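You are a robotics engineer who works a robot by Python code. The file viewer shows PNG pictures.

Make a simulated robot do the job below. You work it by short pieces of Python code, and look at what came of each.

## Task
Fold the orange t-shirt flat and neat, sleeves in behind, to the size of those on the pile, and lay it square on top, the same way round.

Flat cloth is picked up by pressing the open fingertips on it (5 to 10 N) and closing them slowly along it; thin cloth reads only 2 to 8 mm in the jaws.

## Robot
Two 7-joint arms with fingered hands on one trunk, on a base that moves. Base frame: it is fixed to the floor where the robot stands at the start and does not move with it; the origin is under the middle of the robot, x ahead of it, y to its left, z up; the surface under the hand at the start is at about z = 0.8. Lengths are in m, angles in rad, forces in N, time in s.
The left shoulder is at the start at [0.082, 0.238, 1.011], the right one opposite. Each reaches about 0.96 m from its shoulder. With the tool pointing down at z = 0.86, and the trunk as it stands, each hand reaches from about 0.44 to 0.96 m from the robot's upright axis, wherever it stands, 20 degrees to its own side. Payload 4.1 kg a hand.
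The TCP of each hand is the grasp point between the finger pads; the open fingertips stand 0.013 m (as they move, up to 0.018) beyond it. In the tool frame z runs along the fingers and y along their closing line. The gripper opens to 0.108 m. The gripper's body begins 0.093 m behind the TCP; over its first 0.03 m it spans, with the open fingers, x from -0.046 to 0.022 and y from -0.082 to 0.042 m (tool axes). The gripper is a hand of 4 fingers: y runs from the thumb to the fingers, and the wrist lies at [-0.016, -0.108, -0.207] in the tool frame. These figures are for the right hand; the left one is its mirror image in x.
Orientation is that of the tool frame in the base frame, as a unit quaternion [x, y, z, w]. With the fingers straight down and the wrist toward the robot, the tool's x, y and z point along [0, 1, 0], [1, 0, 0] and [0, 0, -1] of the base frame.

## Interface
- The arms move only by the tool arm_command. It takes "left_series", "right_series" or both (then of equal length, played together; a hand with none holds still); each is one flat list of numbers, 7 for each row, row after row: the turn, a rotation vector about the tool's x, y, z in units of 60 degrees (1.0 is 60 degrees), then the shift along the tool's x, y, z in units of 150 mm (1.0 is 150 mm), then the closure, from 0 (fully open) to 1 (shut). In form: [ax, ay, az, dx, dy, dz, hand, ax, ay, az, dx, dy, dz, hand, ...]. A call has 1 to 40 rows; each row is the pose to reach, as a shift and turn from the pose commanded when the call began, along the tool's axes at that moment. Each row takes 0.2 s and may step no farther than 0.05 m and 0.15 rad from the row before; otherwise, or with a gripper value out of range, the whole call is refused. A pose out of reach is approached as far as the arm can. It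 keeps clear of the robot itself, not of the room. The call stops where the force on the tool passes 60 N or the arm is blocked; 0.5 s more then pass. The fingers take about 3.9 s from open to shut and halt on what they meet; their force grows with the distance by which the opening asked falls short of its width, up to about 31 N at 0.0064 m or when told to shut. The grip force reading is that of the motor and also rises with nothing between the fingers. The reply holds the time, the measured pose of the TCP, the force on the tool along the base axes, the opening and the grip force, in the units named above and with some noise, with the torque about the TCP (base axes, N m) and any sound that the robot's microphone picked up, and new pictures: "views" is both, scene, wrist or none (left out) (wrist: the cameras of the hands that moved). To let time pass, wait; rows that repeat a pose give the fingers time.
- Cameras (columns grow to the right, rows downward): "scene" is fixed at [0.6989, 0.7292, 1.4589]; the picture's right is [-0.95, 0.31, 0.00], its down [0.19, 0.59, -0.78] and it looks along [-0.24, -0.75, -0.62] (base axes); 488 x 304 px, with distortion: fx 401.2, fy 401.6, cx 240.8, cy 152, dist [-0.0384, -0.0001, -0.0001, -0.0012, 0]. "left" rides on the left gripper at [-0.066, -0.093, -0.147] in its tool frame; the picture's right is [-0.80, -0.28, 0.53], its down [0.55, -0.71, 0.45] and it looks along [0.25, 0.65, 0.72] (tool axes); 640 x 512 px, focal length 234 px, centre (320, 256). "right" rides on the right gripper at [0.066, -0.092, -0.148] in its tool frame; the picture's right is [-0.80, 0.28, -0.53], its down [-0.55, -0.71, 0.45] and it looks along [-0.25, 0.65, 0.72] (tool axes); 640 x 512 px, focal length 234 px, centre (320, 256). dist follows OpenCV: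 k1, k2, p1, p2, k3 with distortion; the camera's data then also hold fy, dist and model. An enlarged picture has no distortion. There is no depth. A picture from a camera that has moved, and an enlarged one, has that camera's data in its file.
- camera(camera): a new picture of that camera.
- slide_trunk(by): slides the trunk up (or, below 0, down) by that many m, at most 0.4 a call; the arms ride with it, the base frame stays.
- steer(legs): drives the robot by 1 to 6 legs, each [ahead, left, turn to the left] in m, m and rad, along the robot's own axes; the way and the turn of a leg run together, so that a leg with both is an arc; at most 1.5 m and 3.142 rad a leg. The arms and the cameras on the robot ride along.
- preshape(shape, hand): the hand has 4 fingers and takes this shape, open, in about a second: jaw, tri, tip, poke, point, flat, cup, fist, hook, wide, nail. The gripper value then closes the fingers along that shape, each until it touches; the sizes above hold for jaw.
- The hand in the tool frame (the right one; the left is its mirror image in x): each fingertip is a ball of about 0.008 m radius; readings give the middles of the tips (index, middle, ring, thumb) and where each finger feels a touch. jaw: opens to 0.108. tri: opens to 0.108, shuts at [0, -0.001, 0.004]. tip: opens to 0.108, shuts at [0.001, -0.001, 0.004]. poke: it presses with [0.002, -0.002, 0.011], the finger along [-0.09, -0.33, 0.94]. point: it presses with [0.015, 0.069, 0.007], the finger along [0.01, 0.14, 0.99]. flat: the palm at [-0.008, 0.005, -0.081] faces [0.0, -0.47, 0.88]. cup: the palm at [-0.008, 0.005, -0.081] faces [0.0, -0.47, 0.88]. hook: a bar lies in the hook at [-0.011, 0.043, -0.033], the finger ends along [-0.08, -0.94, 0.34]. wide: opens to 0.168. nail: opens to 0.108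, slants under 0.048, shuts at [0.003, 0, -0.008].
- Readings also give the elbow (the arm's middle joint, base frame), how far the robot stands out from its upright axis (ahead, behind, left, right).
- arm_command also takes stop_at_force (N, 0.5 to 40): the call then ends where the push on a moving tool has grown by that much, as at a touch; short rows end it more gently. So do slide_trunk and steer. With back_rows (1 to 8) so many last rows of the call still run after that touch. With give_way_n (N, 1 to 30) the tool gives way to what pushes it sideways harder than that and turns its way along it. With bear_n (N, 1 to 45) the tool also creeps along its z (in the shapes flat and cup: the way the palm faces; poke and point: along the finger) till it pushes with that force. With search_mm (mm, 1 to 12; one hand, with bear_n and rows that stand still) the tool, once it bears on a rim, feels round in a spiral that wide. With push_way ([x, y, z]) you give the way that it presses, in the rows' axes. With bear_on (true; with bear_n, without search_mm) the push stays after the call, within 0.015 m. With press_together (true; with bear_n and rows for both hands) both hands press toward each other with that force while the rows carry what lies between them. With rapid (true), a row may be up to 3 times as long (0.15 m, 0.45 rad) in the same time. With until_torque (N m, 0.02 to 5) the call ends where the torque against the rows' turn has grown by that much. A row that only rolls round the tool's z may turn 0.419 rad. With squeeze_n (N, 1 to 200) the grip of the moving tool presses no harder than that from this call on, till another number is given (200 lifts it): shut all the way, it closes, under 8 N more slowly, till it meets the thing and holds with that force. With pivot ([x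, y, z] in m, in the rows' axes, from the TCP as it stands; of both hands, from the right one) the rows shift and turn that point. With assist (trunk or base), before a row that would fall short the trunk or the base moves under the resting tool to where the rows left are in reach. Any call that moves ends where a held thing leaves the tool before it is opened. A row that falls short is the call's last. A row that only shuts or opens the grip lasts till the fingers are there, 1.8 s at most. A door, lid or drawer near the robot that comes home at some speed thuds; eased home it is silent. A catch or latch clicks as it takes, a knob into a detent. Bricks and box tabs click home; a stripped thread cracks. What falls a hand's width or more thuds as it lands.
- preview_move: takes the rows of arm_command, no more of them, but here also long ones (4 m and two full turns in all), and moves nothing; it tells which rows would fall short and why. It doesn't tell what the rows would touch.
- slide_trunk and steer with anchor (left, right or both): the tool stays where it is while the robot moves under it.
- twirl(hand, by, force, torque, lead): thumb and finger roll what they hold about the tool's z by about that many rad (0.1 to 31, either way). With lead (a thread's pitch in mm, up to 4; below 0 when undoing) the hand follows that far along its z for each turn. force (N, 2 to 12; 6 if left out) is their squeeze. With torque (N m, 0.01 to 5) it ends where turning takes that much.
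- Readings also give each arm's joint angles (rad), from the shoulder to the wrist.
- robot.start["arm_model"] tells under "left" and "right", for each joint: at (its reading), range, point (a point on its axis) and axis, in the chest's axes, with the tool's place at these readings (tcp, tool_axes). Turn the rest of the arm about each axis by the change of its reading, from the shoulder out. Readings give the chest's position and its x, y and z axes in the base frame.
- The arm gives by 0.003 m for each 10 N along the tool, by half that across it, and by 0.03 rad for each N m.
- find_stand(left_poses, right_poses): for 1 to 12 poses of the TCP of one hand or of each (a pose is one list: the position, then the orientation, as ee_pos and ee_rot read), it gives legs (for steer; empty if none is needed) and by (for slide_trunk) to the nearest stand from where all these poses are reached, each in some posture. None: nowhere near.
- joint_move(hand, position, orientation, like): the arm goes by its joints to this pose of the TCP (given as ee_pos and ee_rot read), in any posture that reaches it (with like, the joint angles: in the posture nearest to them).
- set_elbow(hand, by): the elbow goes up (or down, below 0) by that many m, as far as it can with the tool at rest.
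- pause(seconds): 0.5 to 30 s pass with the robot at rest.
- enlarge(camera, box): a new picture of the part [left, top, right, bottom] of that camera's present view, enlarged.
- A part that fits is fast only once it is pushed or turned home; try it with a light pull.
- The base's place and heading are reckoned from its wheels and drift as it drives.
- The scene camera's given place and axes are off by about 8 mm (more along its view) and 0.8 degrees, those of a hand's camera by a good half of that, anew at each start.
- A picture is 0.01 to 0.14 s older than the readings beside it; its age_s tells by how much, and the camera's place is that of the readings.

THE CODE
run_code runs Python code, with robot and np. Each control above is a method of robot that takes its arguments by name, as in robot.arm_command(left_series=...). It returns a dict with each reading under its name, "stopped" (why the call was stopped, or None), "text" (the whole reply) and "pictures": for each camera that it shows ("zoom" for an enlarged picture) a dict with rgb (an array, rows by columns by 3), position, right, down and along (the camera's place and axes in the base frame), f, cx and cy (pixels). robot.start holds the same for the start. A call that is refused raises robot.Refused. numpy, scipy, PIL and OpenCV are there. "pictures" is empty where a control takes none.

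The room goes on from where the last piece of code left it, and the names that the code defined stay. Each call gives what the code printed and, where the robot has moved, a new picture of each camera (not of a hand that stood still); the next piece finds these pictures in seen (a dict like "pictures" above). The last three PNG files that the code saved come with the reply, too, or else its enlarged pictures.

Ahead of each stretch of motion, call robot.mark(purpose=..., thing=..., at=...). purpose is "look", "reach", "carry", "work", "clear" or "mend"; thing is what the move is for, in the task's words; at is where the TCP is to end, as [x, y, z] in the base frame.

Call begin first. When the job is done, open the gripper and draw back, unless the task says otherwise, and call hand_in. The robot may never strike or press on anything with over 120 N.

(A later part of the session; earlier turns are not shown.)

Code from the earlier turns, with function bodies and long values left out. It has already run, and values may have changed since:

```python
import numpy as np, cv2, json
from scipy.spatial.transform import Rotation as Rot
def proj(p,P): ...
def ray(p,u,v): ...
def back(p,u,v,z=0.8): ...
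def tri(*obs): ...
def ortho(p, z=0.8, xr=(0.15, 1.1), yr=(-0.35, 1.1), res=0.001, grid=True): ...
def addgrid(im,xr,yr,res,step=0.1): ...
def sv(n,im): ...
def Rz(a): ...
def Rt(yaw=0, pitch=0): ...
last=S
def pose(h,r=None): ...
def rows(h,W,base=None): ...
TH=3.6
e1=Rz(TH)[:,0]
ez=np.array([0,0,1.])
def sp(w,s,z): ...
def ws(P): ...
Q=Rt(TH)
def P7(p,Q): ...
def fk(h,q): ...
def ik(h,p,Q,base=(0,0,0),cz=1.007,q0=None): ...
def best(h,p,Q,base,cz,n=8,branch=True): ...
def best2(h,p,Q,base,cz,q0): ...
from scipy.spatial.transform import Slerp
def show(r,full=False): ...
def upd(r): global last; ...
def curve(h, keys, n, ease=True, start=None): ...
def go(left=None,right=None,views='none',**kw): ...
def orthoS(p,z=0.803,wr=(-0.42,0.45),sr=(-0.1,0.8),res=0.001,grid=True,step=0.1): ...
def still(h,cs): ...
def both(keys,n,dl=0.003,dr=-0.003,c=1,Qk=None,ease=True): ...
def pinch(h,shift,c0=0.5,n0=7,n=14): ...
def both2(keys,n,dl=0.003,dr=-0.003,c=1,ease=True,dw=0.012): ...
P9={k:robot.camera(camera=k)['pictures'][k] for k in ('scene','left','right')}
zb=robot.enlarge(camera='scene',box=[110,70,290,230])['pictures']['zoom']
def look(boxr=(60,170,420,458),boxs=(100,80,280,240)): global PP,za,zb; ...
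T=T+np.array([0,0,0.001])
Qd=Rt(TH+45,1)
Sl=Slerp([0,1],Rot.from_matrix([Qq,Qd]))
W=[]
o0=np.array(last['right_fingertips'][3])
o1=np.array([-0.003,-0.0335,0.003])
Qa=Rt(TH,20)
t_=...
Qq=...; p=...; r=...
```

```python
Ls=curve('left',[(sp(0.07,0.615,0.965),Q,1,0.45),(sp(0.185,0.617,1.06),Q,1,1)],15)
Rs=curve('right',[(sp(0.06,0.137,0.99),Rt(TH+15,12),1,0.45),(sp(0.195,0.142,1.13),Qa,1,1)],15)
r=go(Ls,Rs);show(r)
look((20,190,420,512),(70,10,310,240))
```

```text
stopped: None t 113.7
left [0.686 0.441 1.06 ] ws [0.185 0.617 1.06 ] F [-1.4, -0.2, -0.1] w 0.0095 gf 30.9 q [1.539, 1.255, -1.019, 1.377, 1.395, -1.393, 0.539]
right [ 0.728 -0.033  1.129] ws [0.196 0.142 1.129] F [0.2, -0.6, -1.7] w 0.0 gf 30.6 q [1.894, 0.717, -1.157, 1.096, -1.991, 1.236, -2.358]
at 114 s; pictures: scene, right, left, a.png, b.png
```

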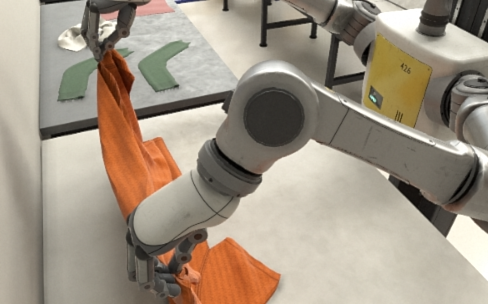

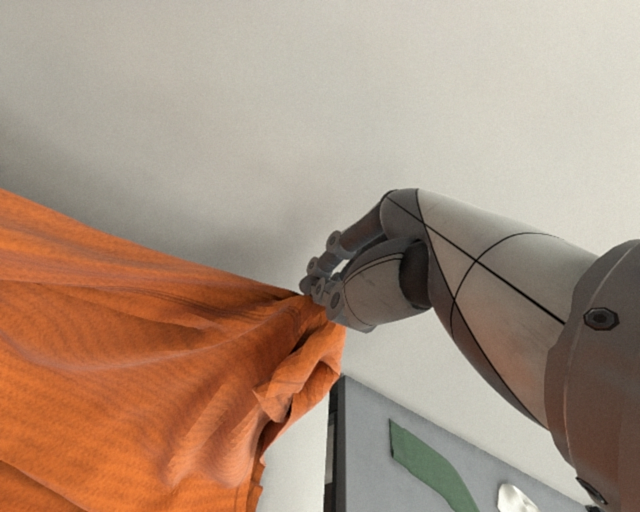

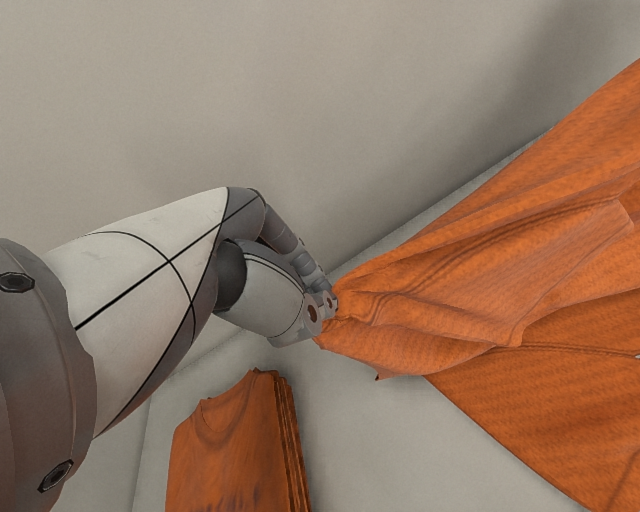

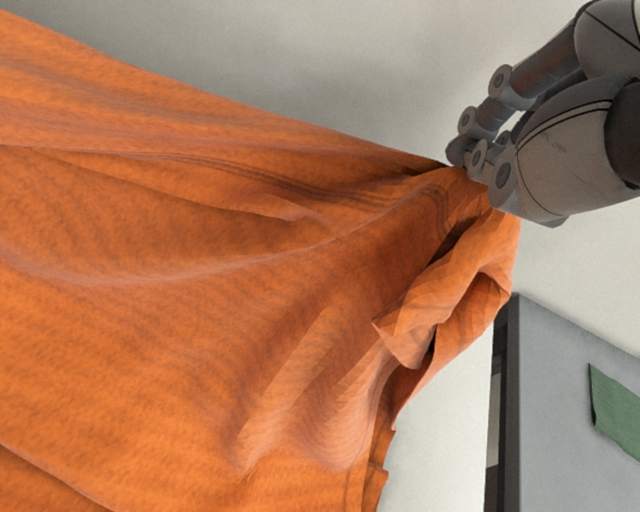

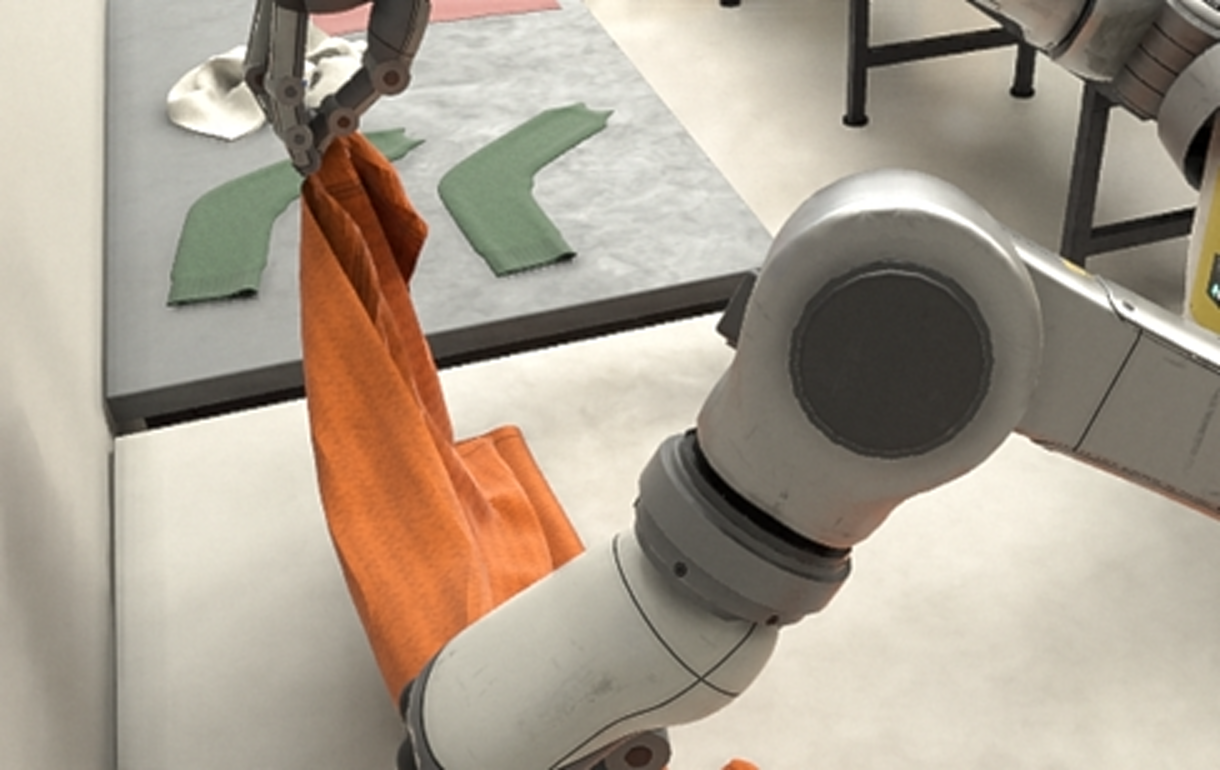

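```python
Sc=PP['scene']
print('hem corner',ws(back(zb,518/2.5,428/2.5,0.805)),'edge',ws(back(zb,583/2.5,548/2.5,0.805)),'fold',ws(back(zb,552/2.5,570/2.5,0.812)),ws(back(zb,497/2.5,445/2.5,0.812)))
print('cuff_out',ws(back(Sc,281,275,0.805)),'cuff_in',ws(back(Sc,226,238,0.805)))
print('prev cuff_out',ws(back(P9['scene'],272,279,0.805)),'cuff_in',ws(back(P9['scene'],218,243,0.805)))
sv('a',np.hstack([orthoS(PP['left'],z=0.805,wr=(-0.1,0.35),sr=(0.3,0.75),res=0.0006,step=0.05),orthoS(PP['right'],z=0.805,wr=(-0.1,0.35),sr=(-0.08,0.35),res=0.0006,step=0.05)]))
zb2=robot.enlarge(camera='scene',box=[95,110,205,220])['pictures']['zoom']
sv('b',cv2.resize(zb2['rgb'],None,fx=2.5,fy=2.5,interpolation=cv2.INTER_CUBIC))
```

```text
hem corner [ 0.093 -0.005  0.805] edge [0.081 0.161 0.805] fold [0.109 0.184 0.812] [0.115 0.021 0.812]
cuff_out [-0.021  0.513  0.805] cuff_in [0.047 0.39  0.805]
prev cuff_out [-0.001  0.514  0.805] cuff_in [0.066 0.396 0.805]
at 116 s; pictures: a.png, b.png
```

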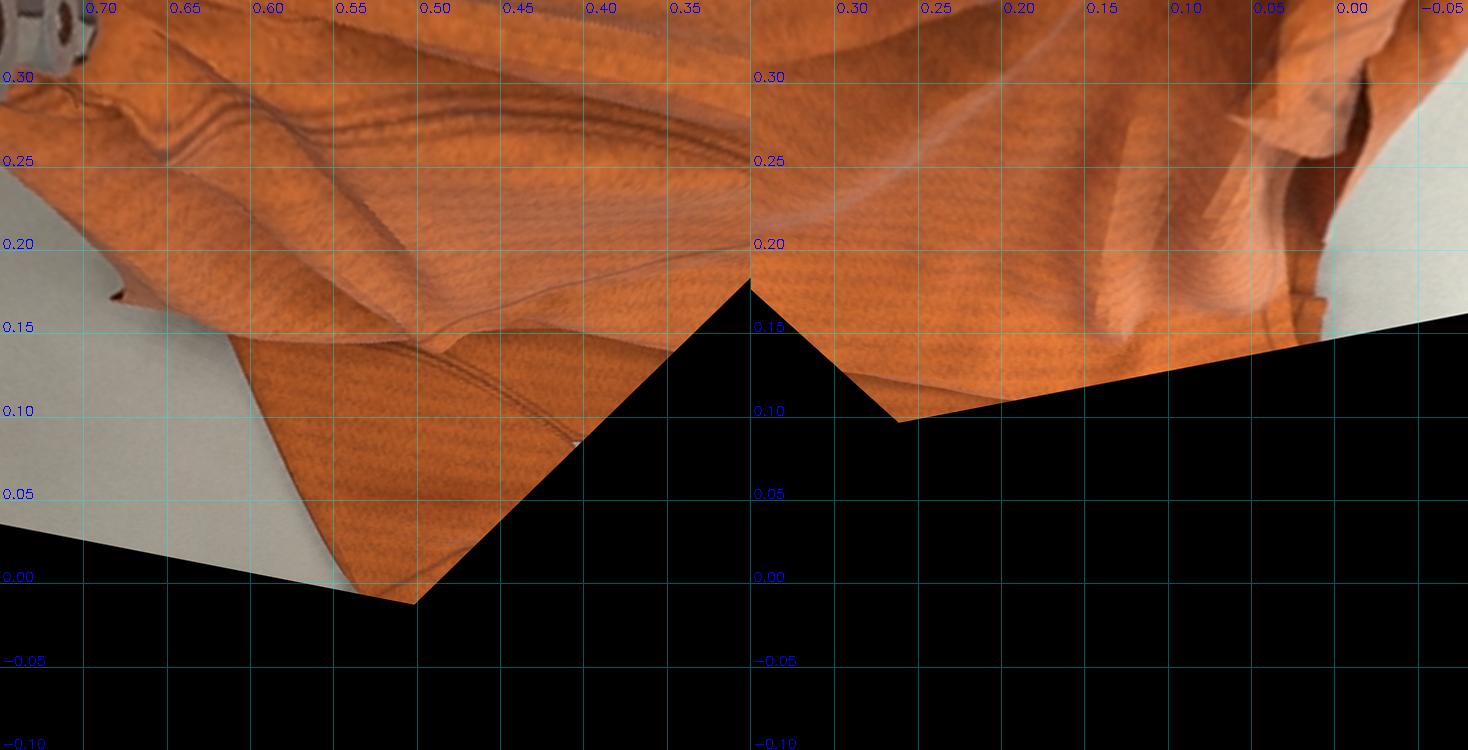

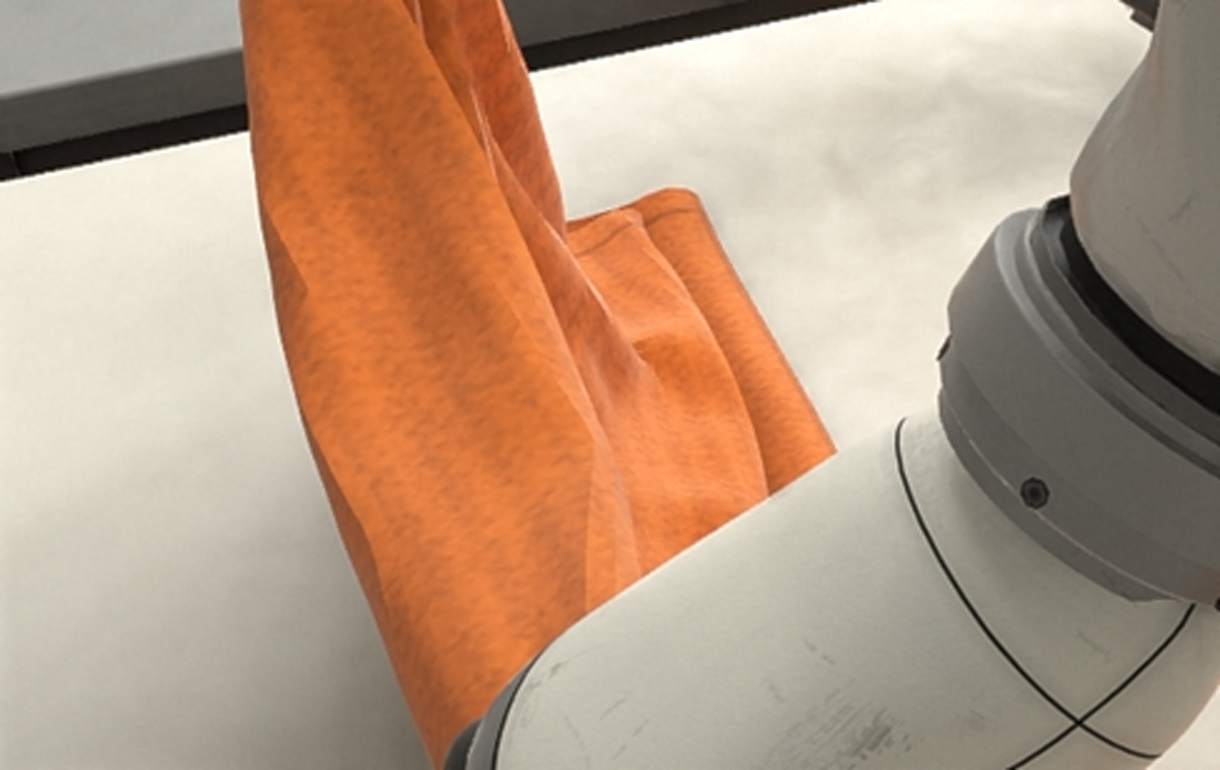

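```python
Ls=curve('left',[(sp(0.125,0.617,1.135),Q,1,1)],7)
Rs=curve('right',[(sp(0.135,0.146,1.22),Qa,1,1)],7)
r=go(Ls,Rs);show(r)
look((20,190,420,512),(90,40,300,240))
```

```text
stopped: None t 117.6
left [0.627 0.436 1.135] ws [0.125 0.617 1.135] F [-0.3, -1.0, -1.1] w 0.0095 gf 30.8 q [1.632, 1.34, -0.956, 1.478, 1.457, -1.55, 0.574]
right [ 0.666 -0.033  1.22 ] ws [0.135 0.146 1.22 ] F [1.6, 0.0, -2.9] w 0.0 gf 30.9 q [2.03, 0.768, -1.119, 1.127, -1.911, 1.384, -2.377]
at 118 s; pictures: scene, right, left, a.png, b.png
```

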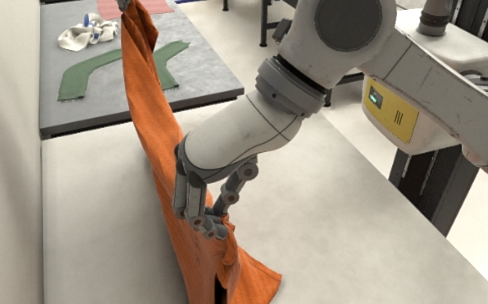

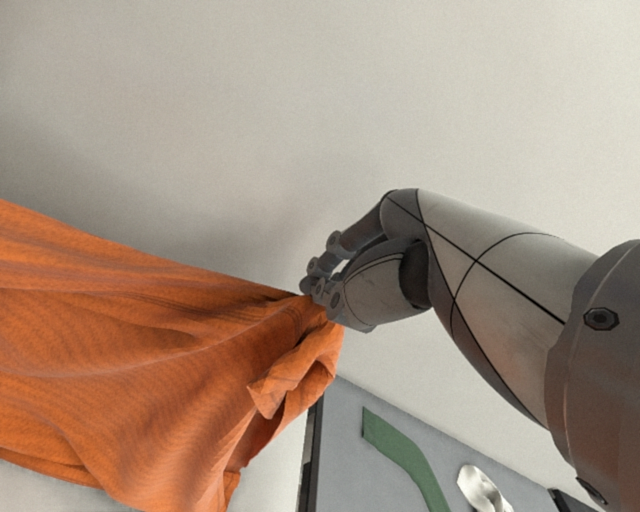

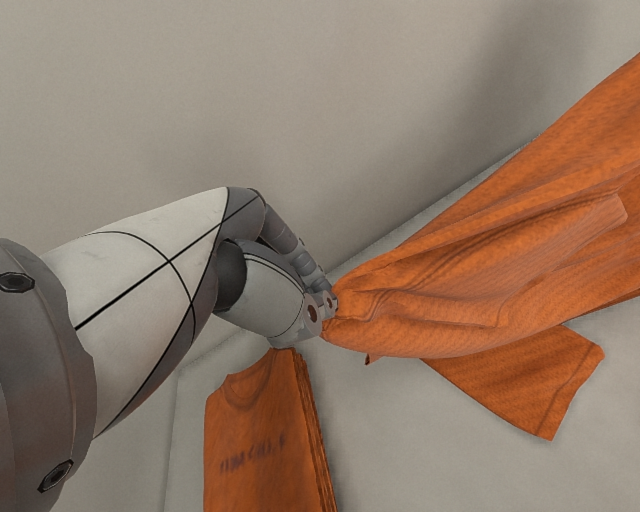

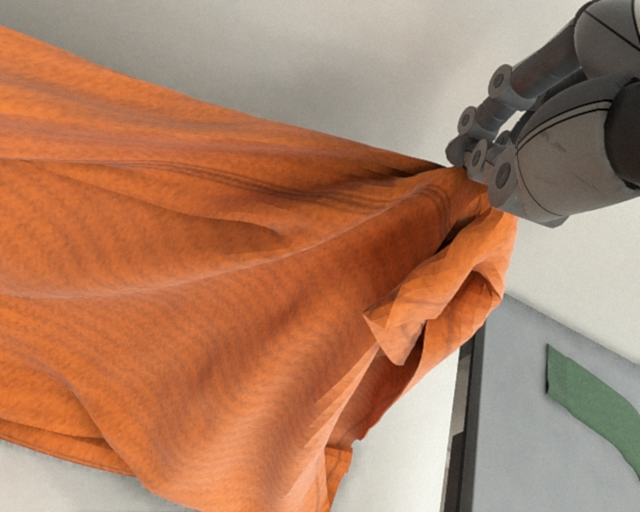

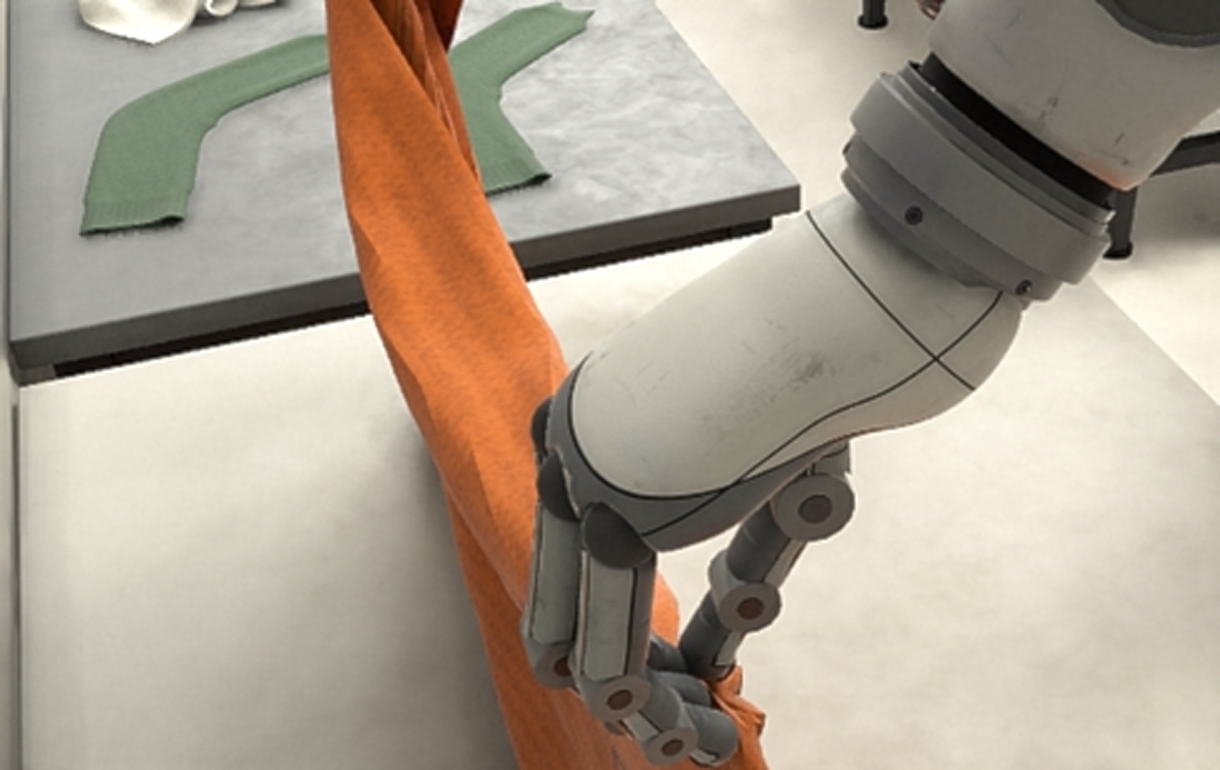

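```python
zf=robot.enlarge(camera='right',box=[0,330,300,512])['pictures']['zoom']
sv('a',zf['rgb'])
sv('b',np.hstack([orthoS(PP['left'],z=0.805,wr=(-0.1,0.35),sr=(0.25,0.75),res=0.0006,step=0.05),orthoS(PP['right'],z=0.805,wr=(-0.1,0.35),sr=(-0.08,0.4),res=0.0006,step=0.05)]))
```

```text
at 119 s; pictures: a.png, b.png
```

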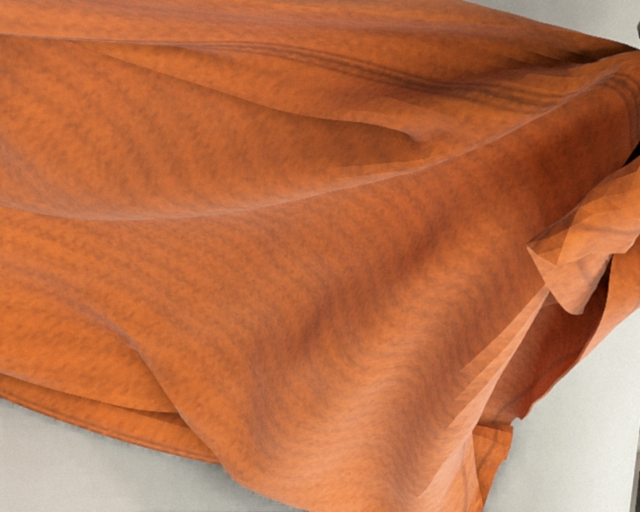

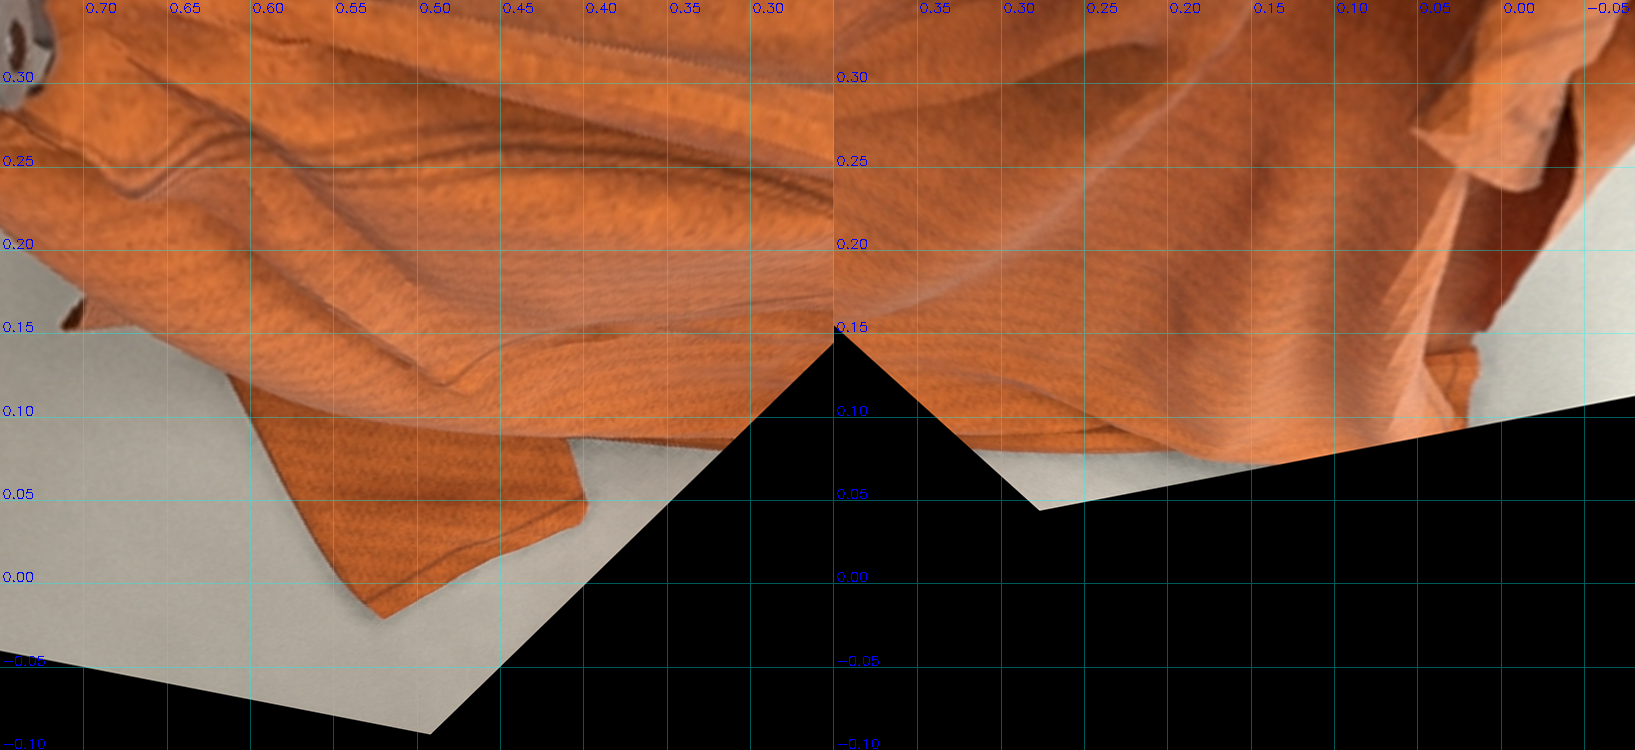

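```python
Ls=curve('left',[(sp(0.225,0.617,1.075),Q,1,1)],7)
Rs=curve('right',[(sp(0.24,0.146,1.155),Qa,1,1)],7)
r=go(Ls,Rs);show(r)
look((20,190,420,512),(70,10,310,240))
sv('c',np.hstack([orthoS(PP['left'],z=0.805,wr=(-0.1,0.35),sr=(0.25,0.75),res=0.0006,step=0.05),orthoS(PP['scene'],z=0.805,wr=(-0.1,0.35),sr=(-0.08,0.5),res=0.0006,step=0.05)]))
```

```text
stopped: None t 121.0
left [0.727 0.443 1.075] ws [0.225 0.617 1.075] F [0.8, 0.4, 0.5] w 0.0095 gf 30.8 q [1.611, 1.114, -1.03, 1.105, 1.374, -1.403, 0.405]
right [ 0.771 -0.027  1.155] ws [0.24  0.145 1.155] F [-0.8, -0.3, -1.3] w 0.0 gf 31.2 q [1.934, 0.597, -1.147, 0.791, -1.958, 1.171, -2.541]
at 121 s; pictures: scene, right, left, a.png, b.png, c.png
```

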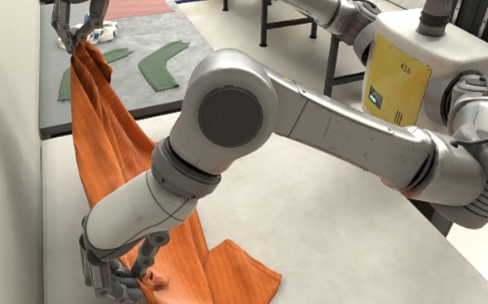

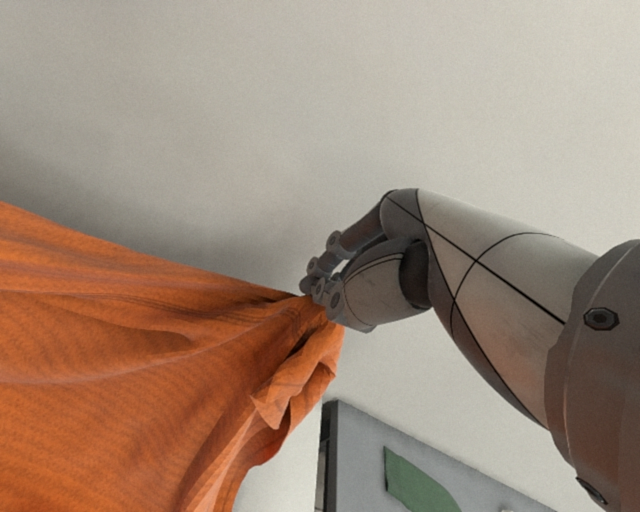

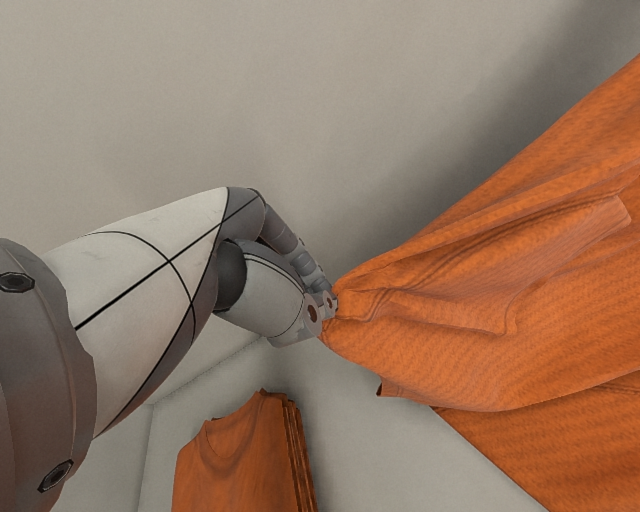

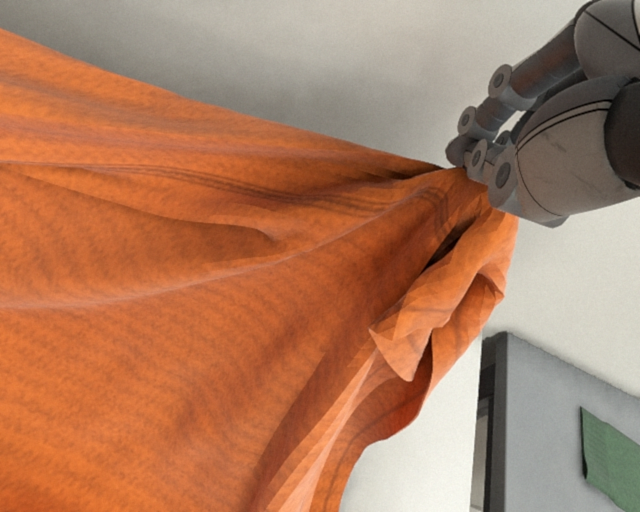

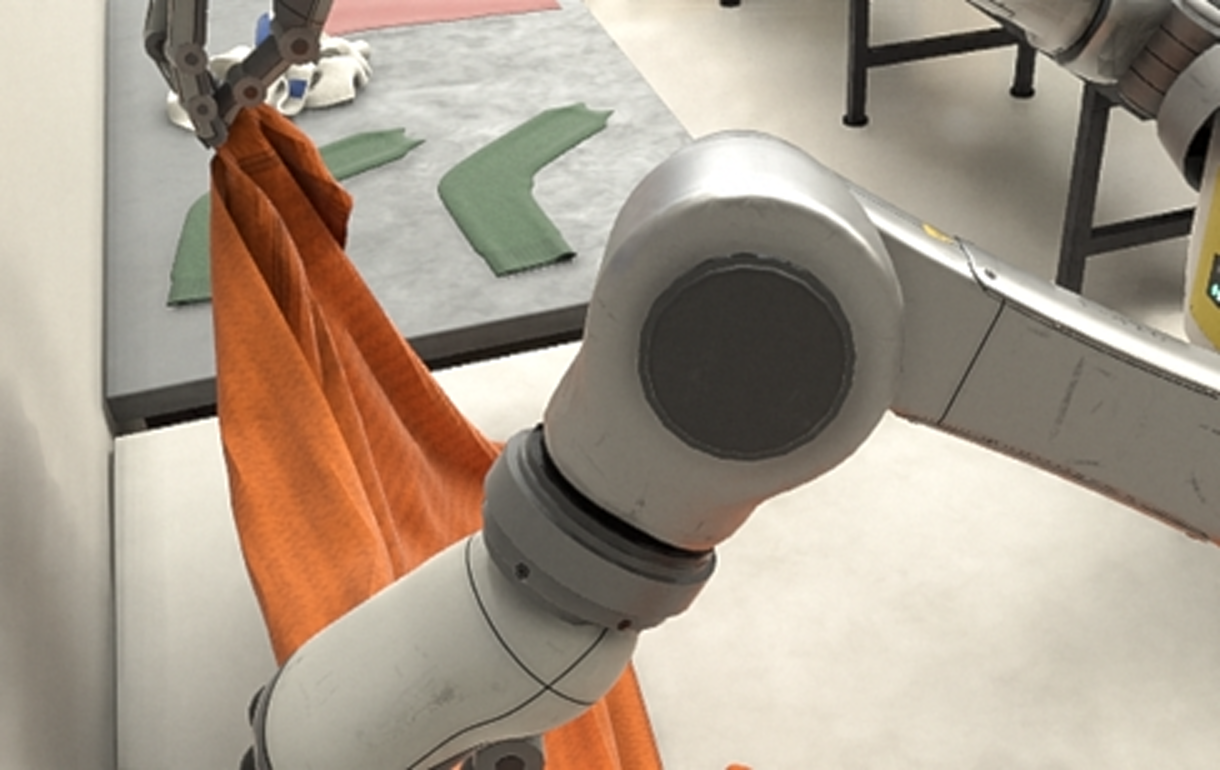

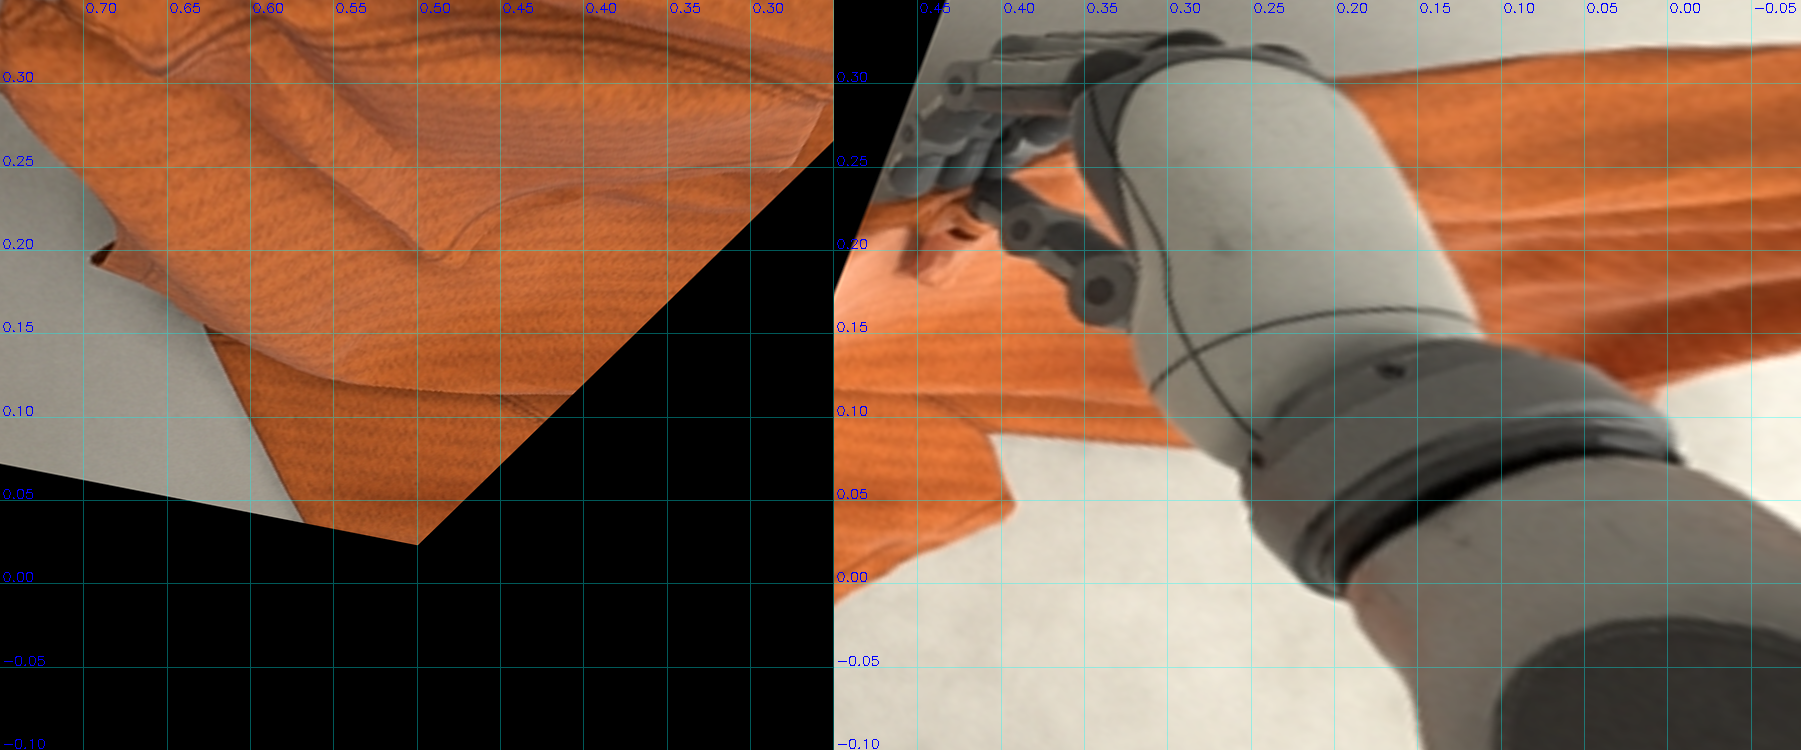

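```python
Ls=curve('left',[(sp(0.10,0.612,0.98),Q,1,0.5),(sp(-0.02,0.608,0.885),Q,1,1)],17)
Rs=curve('right',[(sp(0.065,0.143,1.03),Rt(TH+15,12),1,0.5),(sp(-0.115,0.14,0.905),Rt(TH+38,2),1,1)],17)
r=go(Ls,Rs);show(r)
look((120,190,480,512),(110,60,330,240))
```

```text
stopped: None t 126.7
left [0.482 0.416 0.886] ws [-0.021  0.606  0.886] F [0.4, -0.4, 2.0] w 0.0095 gf 30.8 q [1.014, 1.794, -1.009, 2.32, 1.183, -1.007, 1.082]
right [ 0.417 -0.054  0.906] ws [-0.115  0.141  0.906] F [1.4, -0.6, 0.0] w 0.0 gf 31.6 q [1.538, 1.093, -1.119, 2.149, -1.747, 1.126, -2.374]
at 127 s; pictures: scene, right, left, a.png, b.png
```

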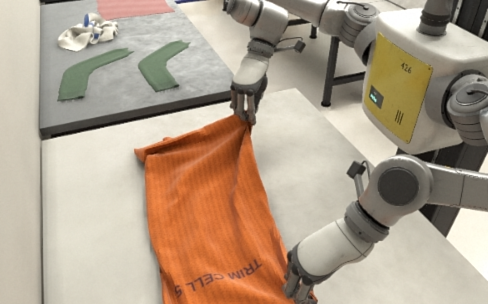

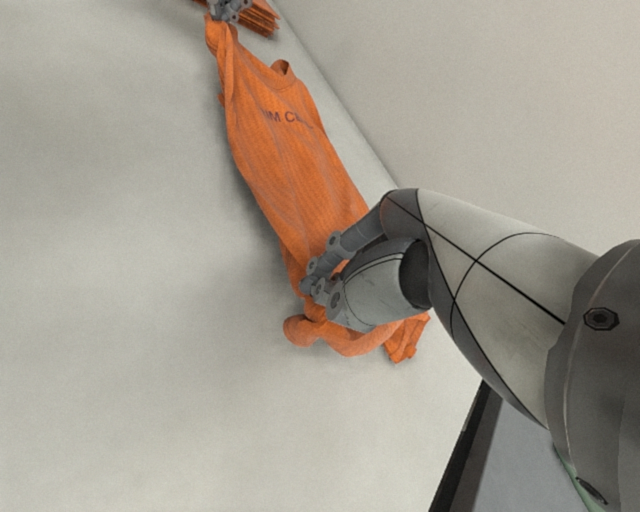

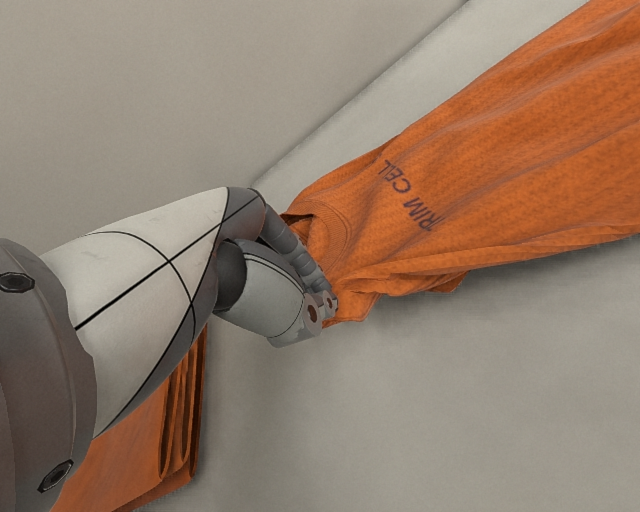

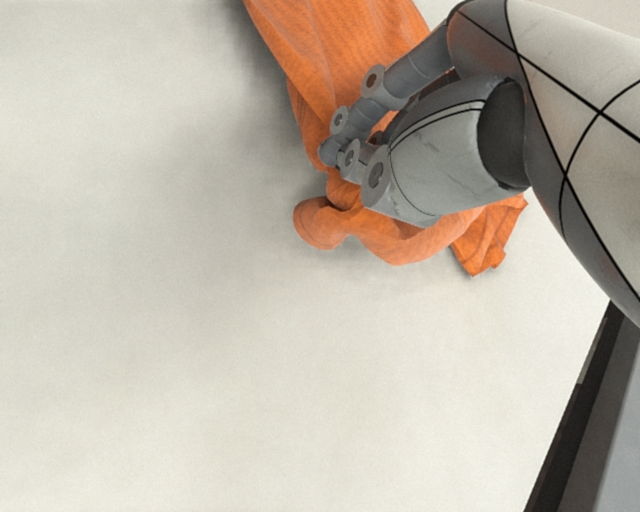

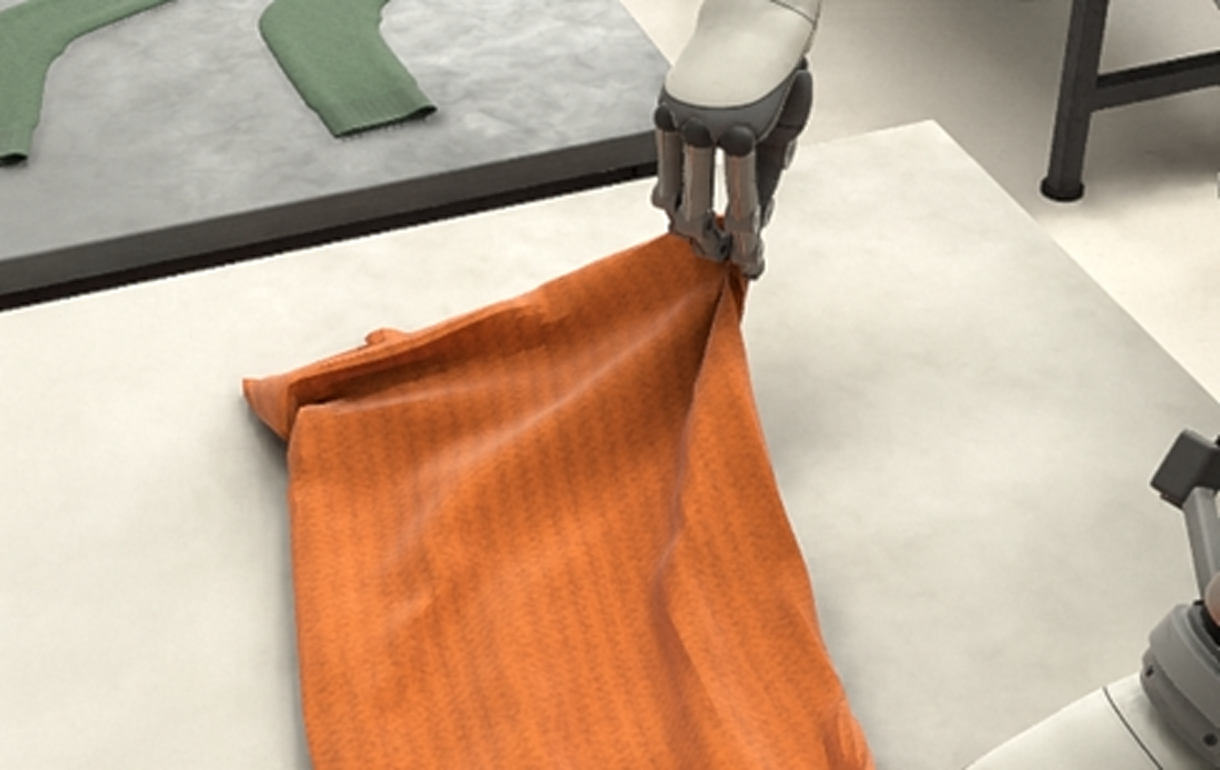

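```python
zf=robot.enlarge(camera='right',box=[260,270,440,390])['pictures']['zoom']
sv('a',cv2.resize(zf['rgb'],None,fx=1.8,fy=1.8,interpolation=cv2.INTER_CUBIC))
sv('c',np.hstack([orthoS(PP['right'],z=0.805,wr=(-0.2,0.3),sr=(-0.08,0.45),res=0.0007,step=0.05),orthoS(PP['scene'],z=0.805,wr=(-0.2,0.3),sr=(-0.08,0.55),res=0.0007,step=0.05)]))
for z in (0.81,0.83,0.85,0.87): print(z,ws(back(PP['right'],297,332,z)),ws(back(PP['right'],345,356,z)))
```

```text
0.81 [-0.088  0.128  0.81 ] [-0.042  0.076  0.81 ]
0.83 [-0.1    0.129  0.83 ] [-0.058  0.08   0.83 ]
0.85 [-0.112  0.129  0.85 ] [-0.074  0.085  0.85 ]
0.87 [-0.124  0.129  0.87 ] [-0.09  0.09  0.87]
at 127 s; pictures: a.png, c.png
```

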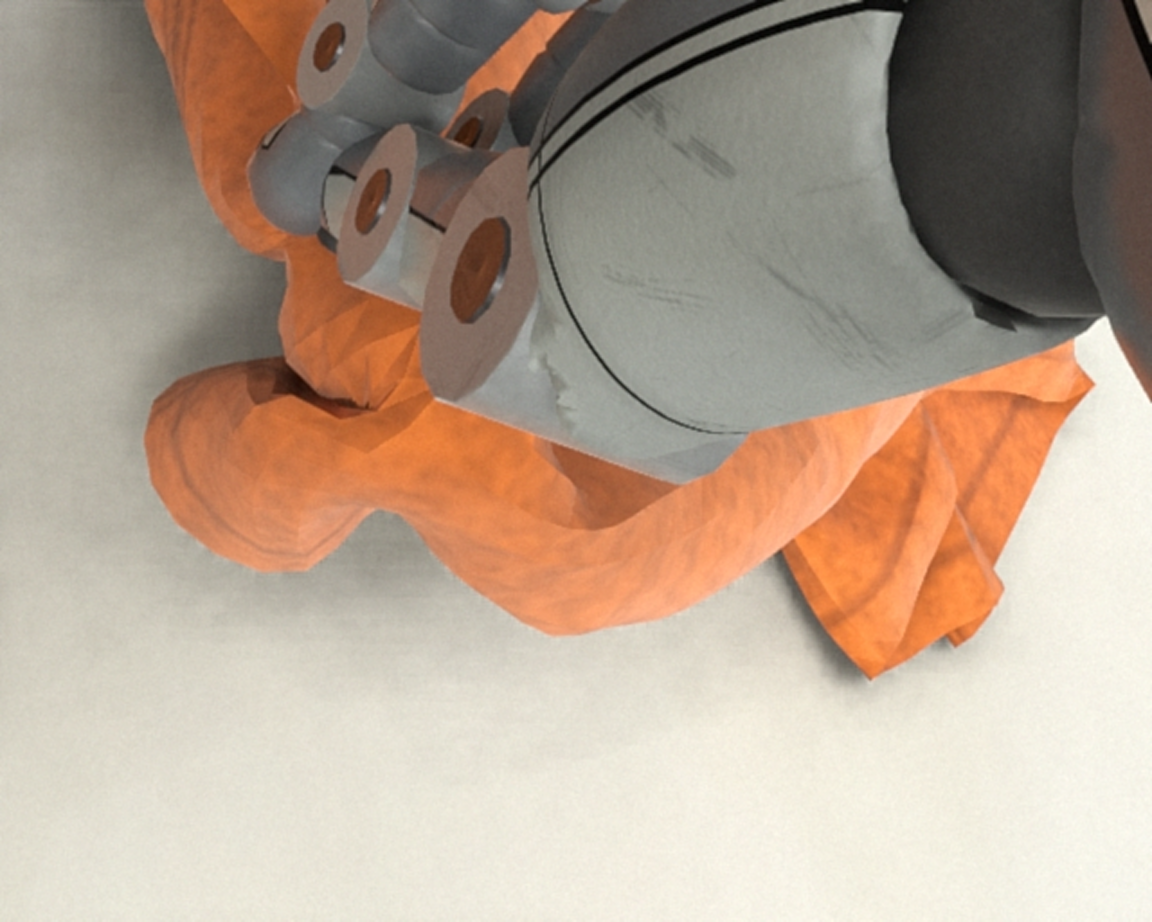

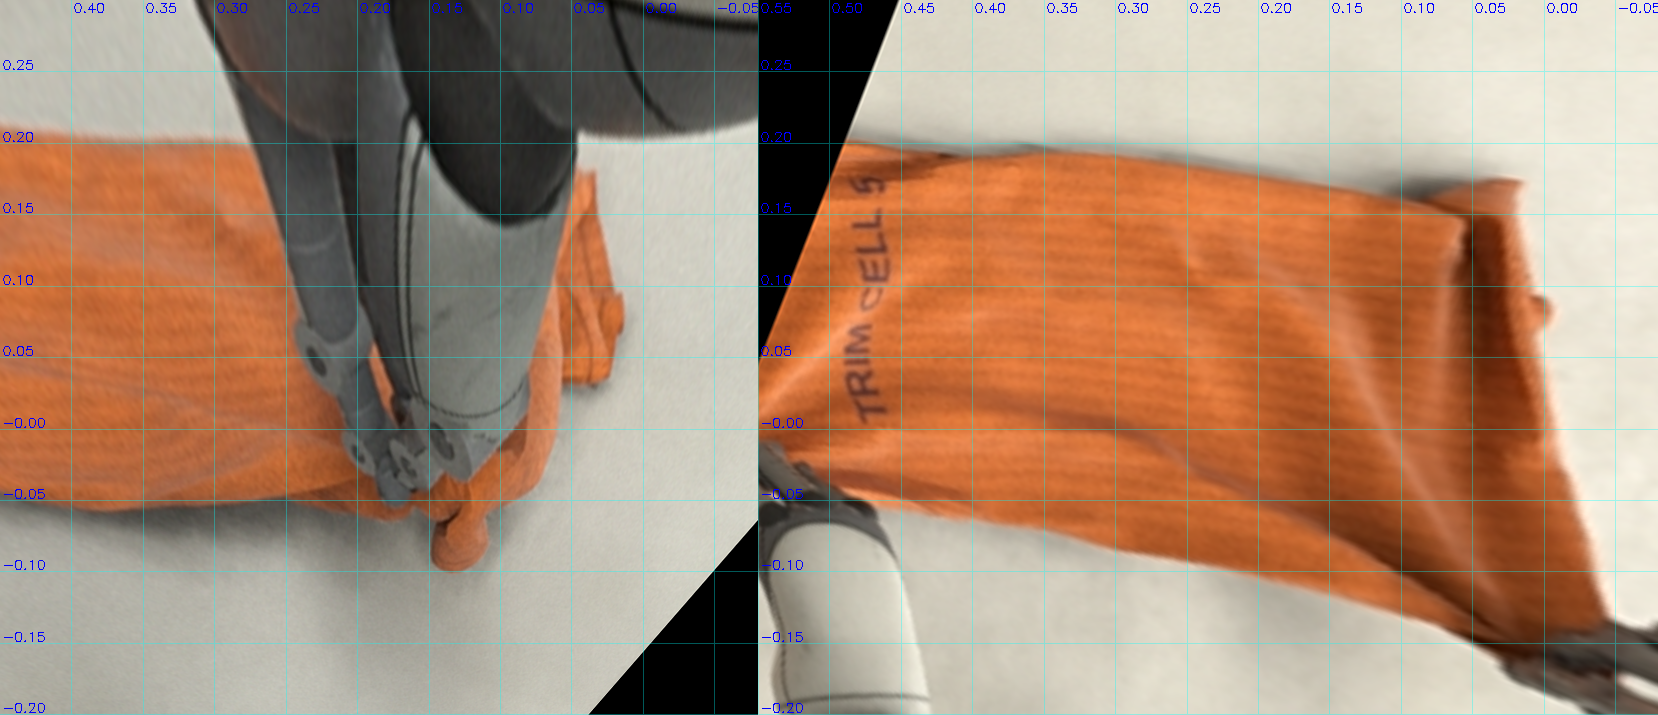

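```python
Rs=curve('right',[(sp(-0.105,0.155,0.915),Rt(TH+42,2),1,0.2),(sp(-0.085,0.25,0.835),Rt(TH+45,2),1,1)],10)
r=go(right=Rs);show(r)
look((160,230,480,512),(110,70,330,250))
sv('c',np.hstack([orthoS(PP['right'],z=0.805,wr=(-0.2,0.3),sr=(-0.08,0.45),res=0.0007,step=0.05),orthoS(PP['scene'],z=0.805,wr=(-0.2,0.3),sr=(-0.08,0.55),res=0.0007,step=0.05)]))
```

```text
stopped: None t 129.9
left [0.482 0.417 0.886] ws [-0.021  0.606  0.886] F [-0.2, -0.6, 1.7] w 0.0095 gf 30.8 q [1.018, 1.796, -1.007, 2.32, 1.189, -1.012, 1.08]
right [0.441 0.058 0.835] ws [-0.084  0.251  0.835] F [1.2, -0.3, 0.5] w 0.0 gf 31.6 q [1.522, 0.759, -1.23, 1.96, -1.932, 1.063, -2.361]
at 130 s; pictures: scene, right, a.png, b.png, c.png
```

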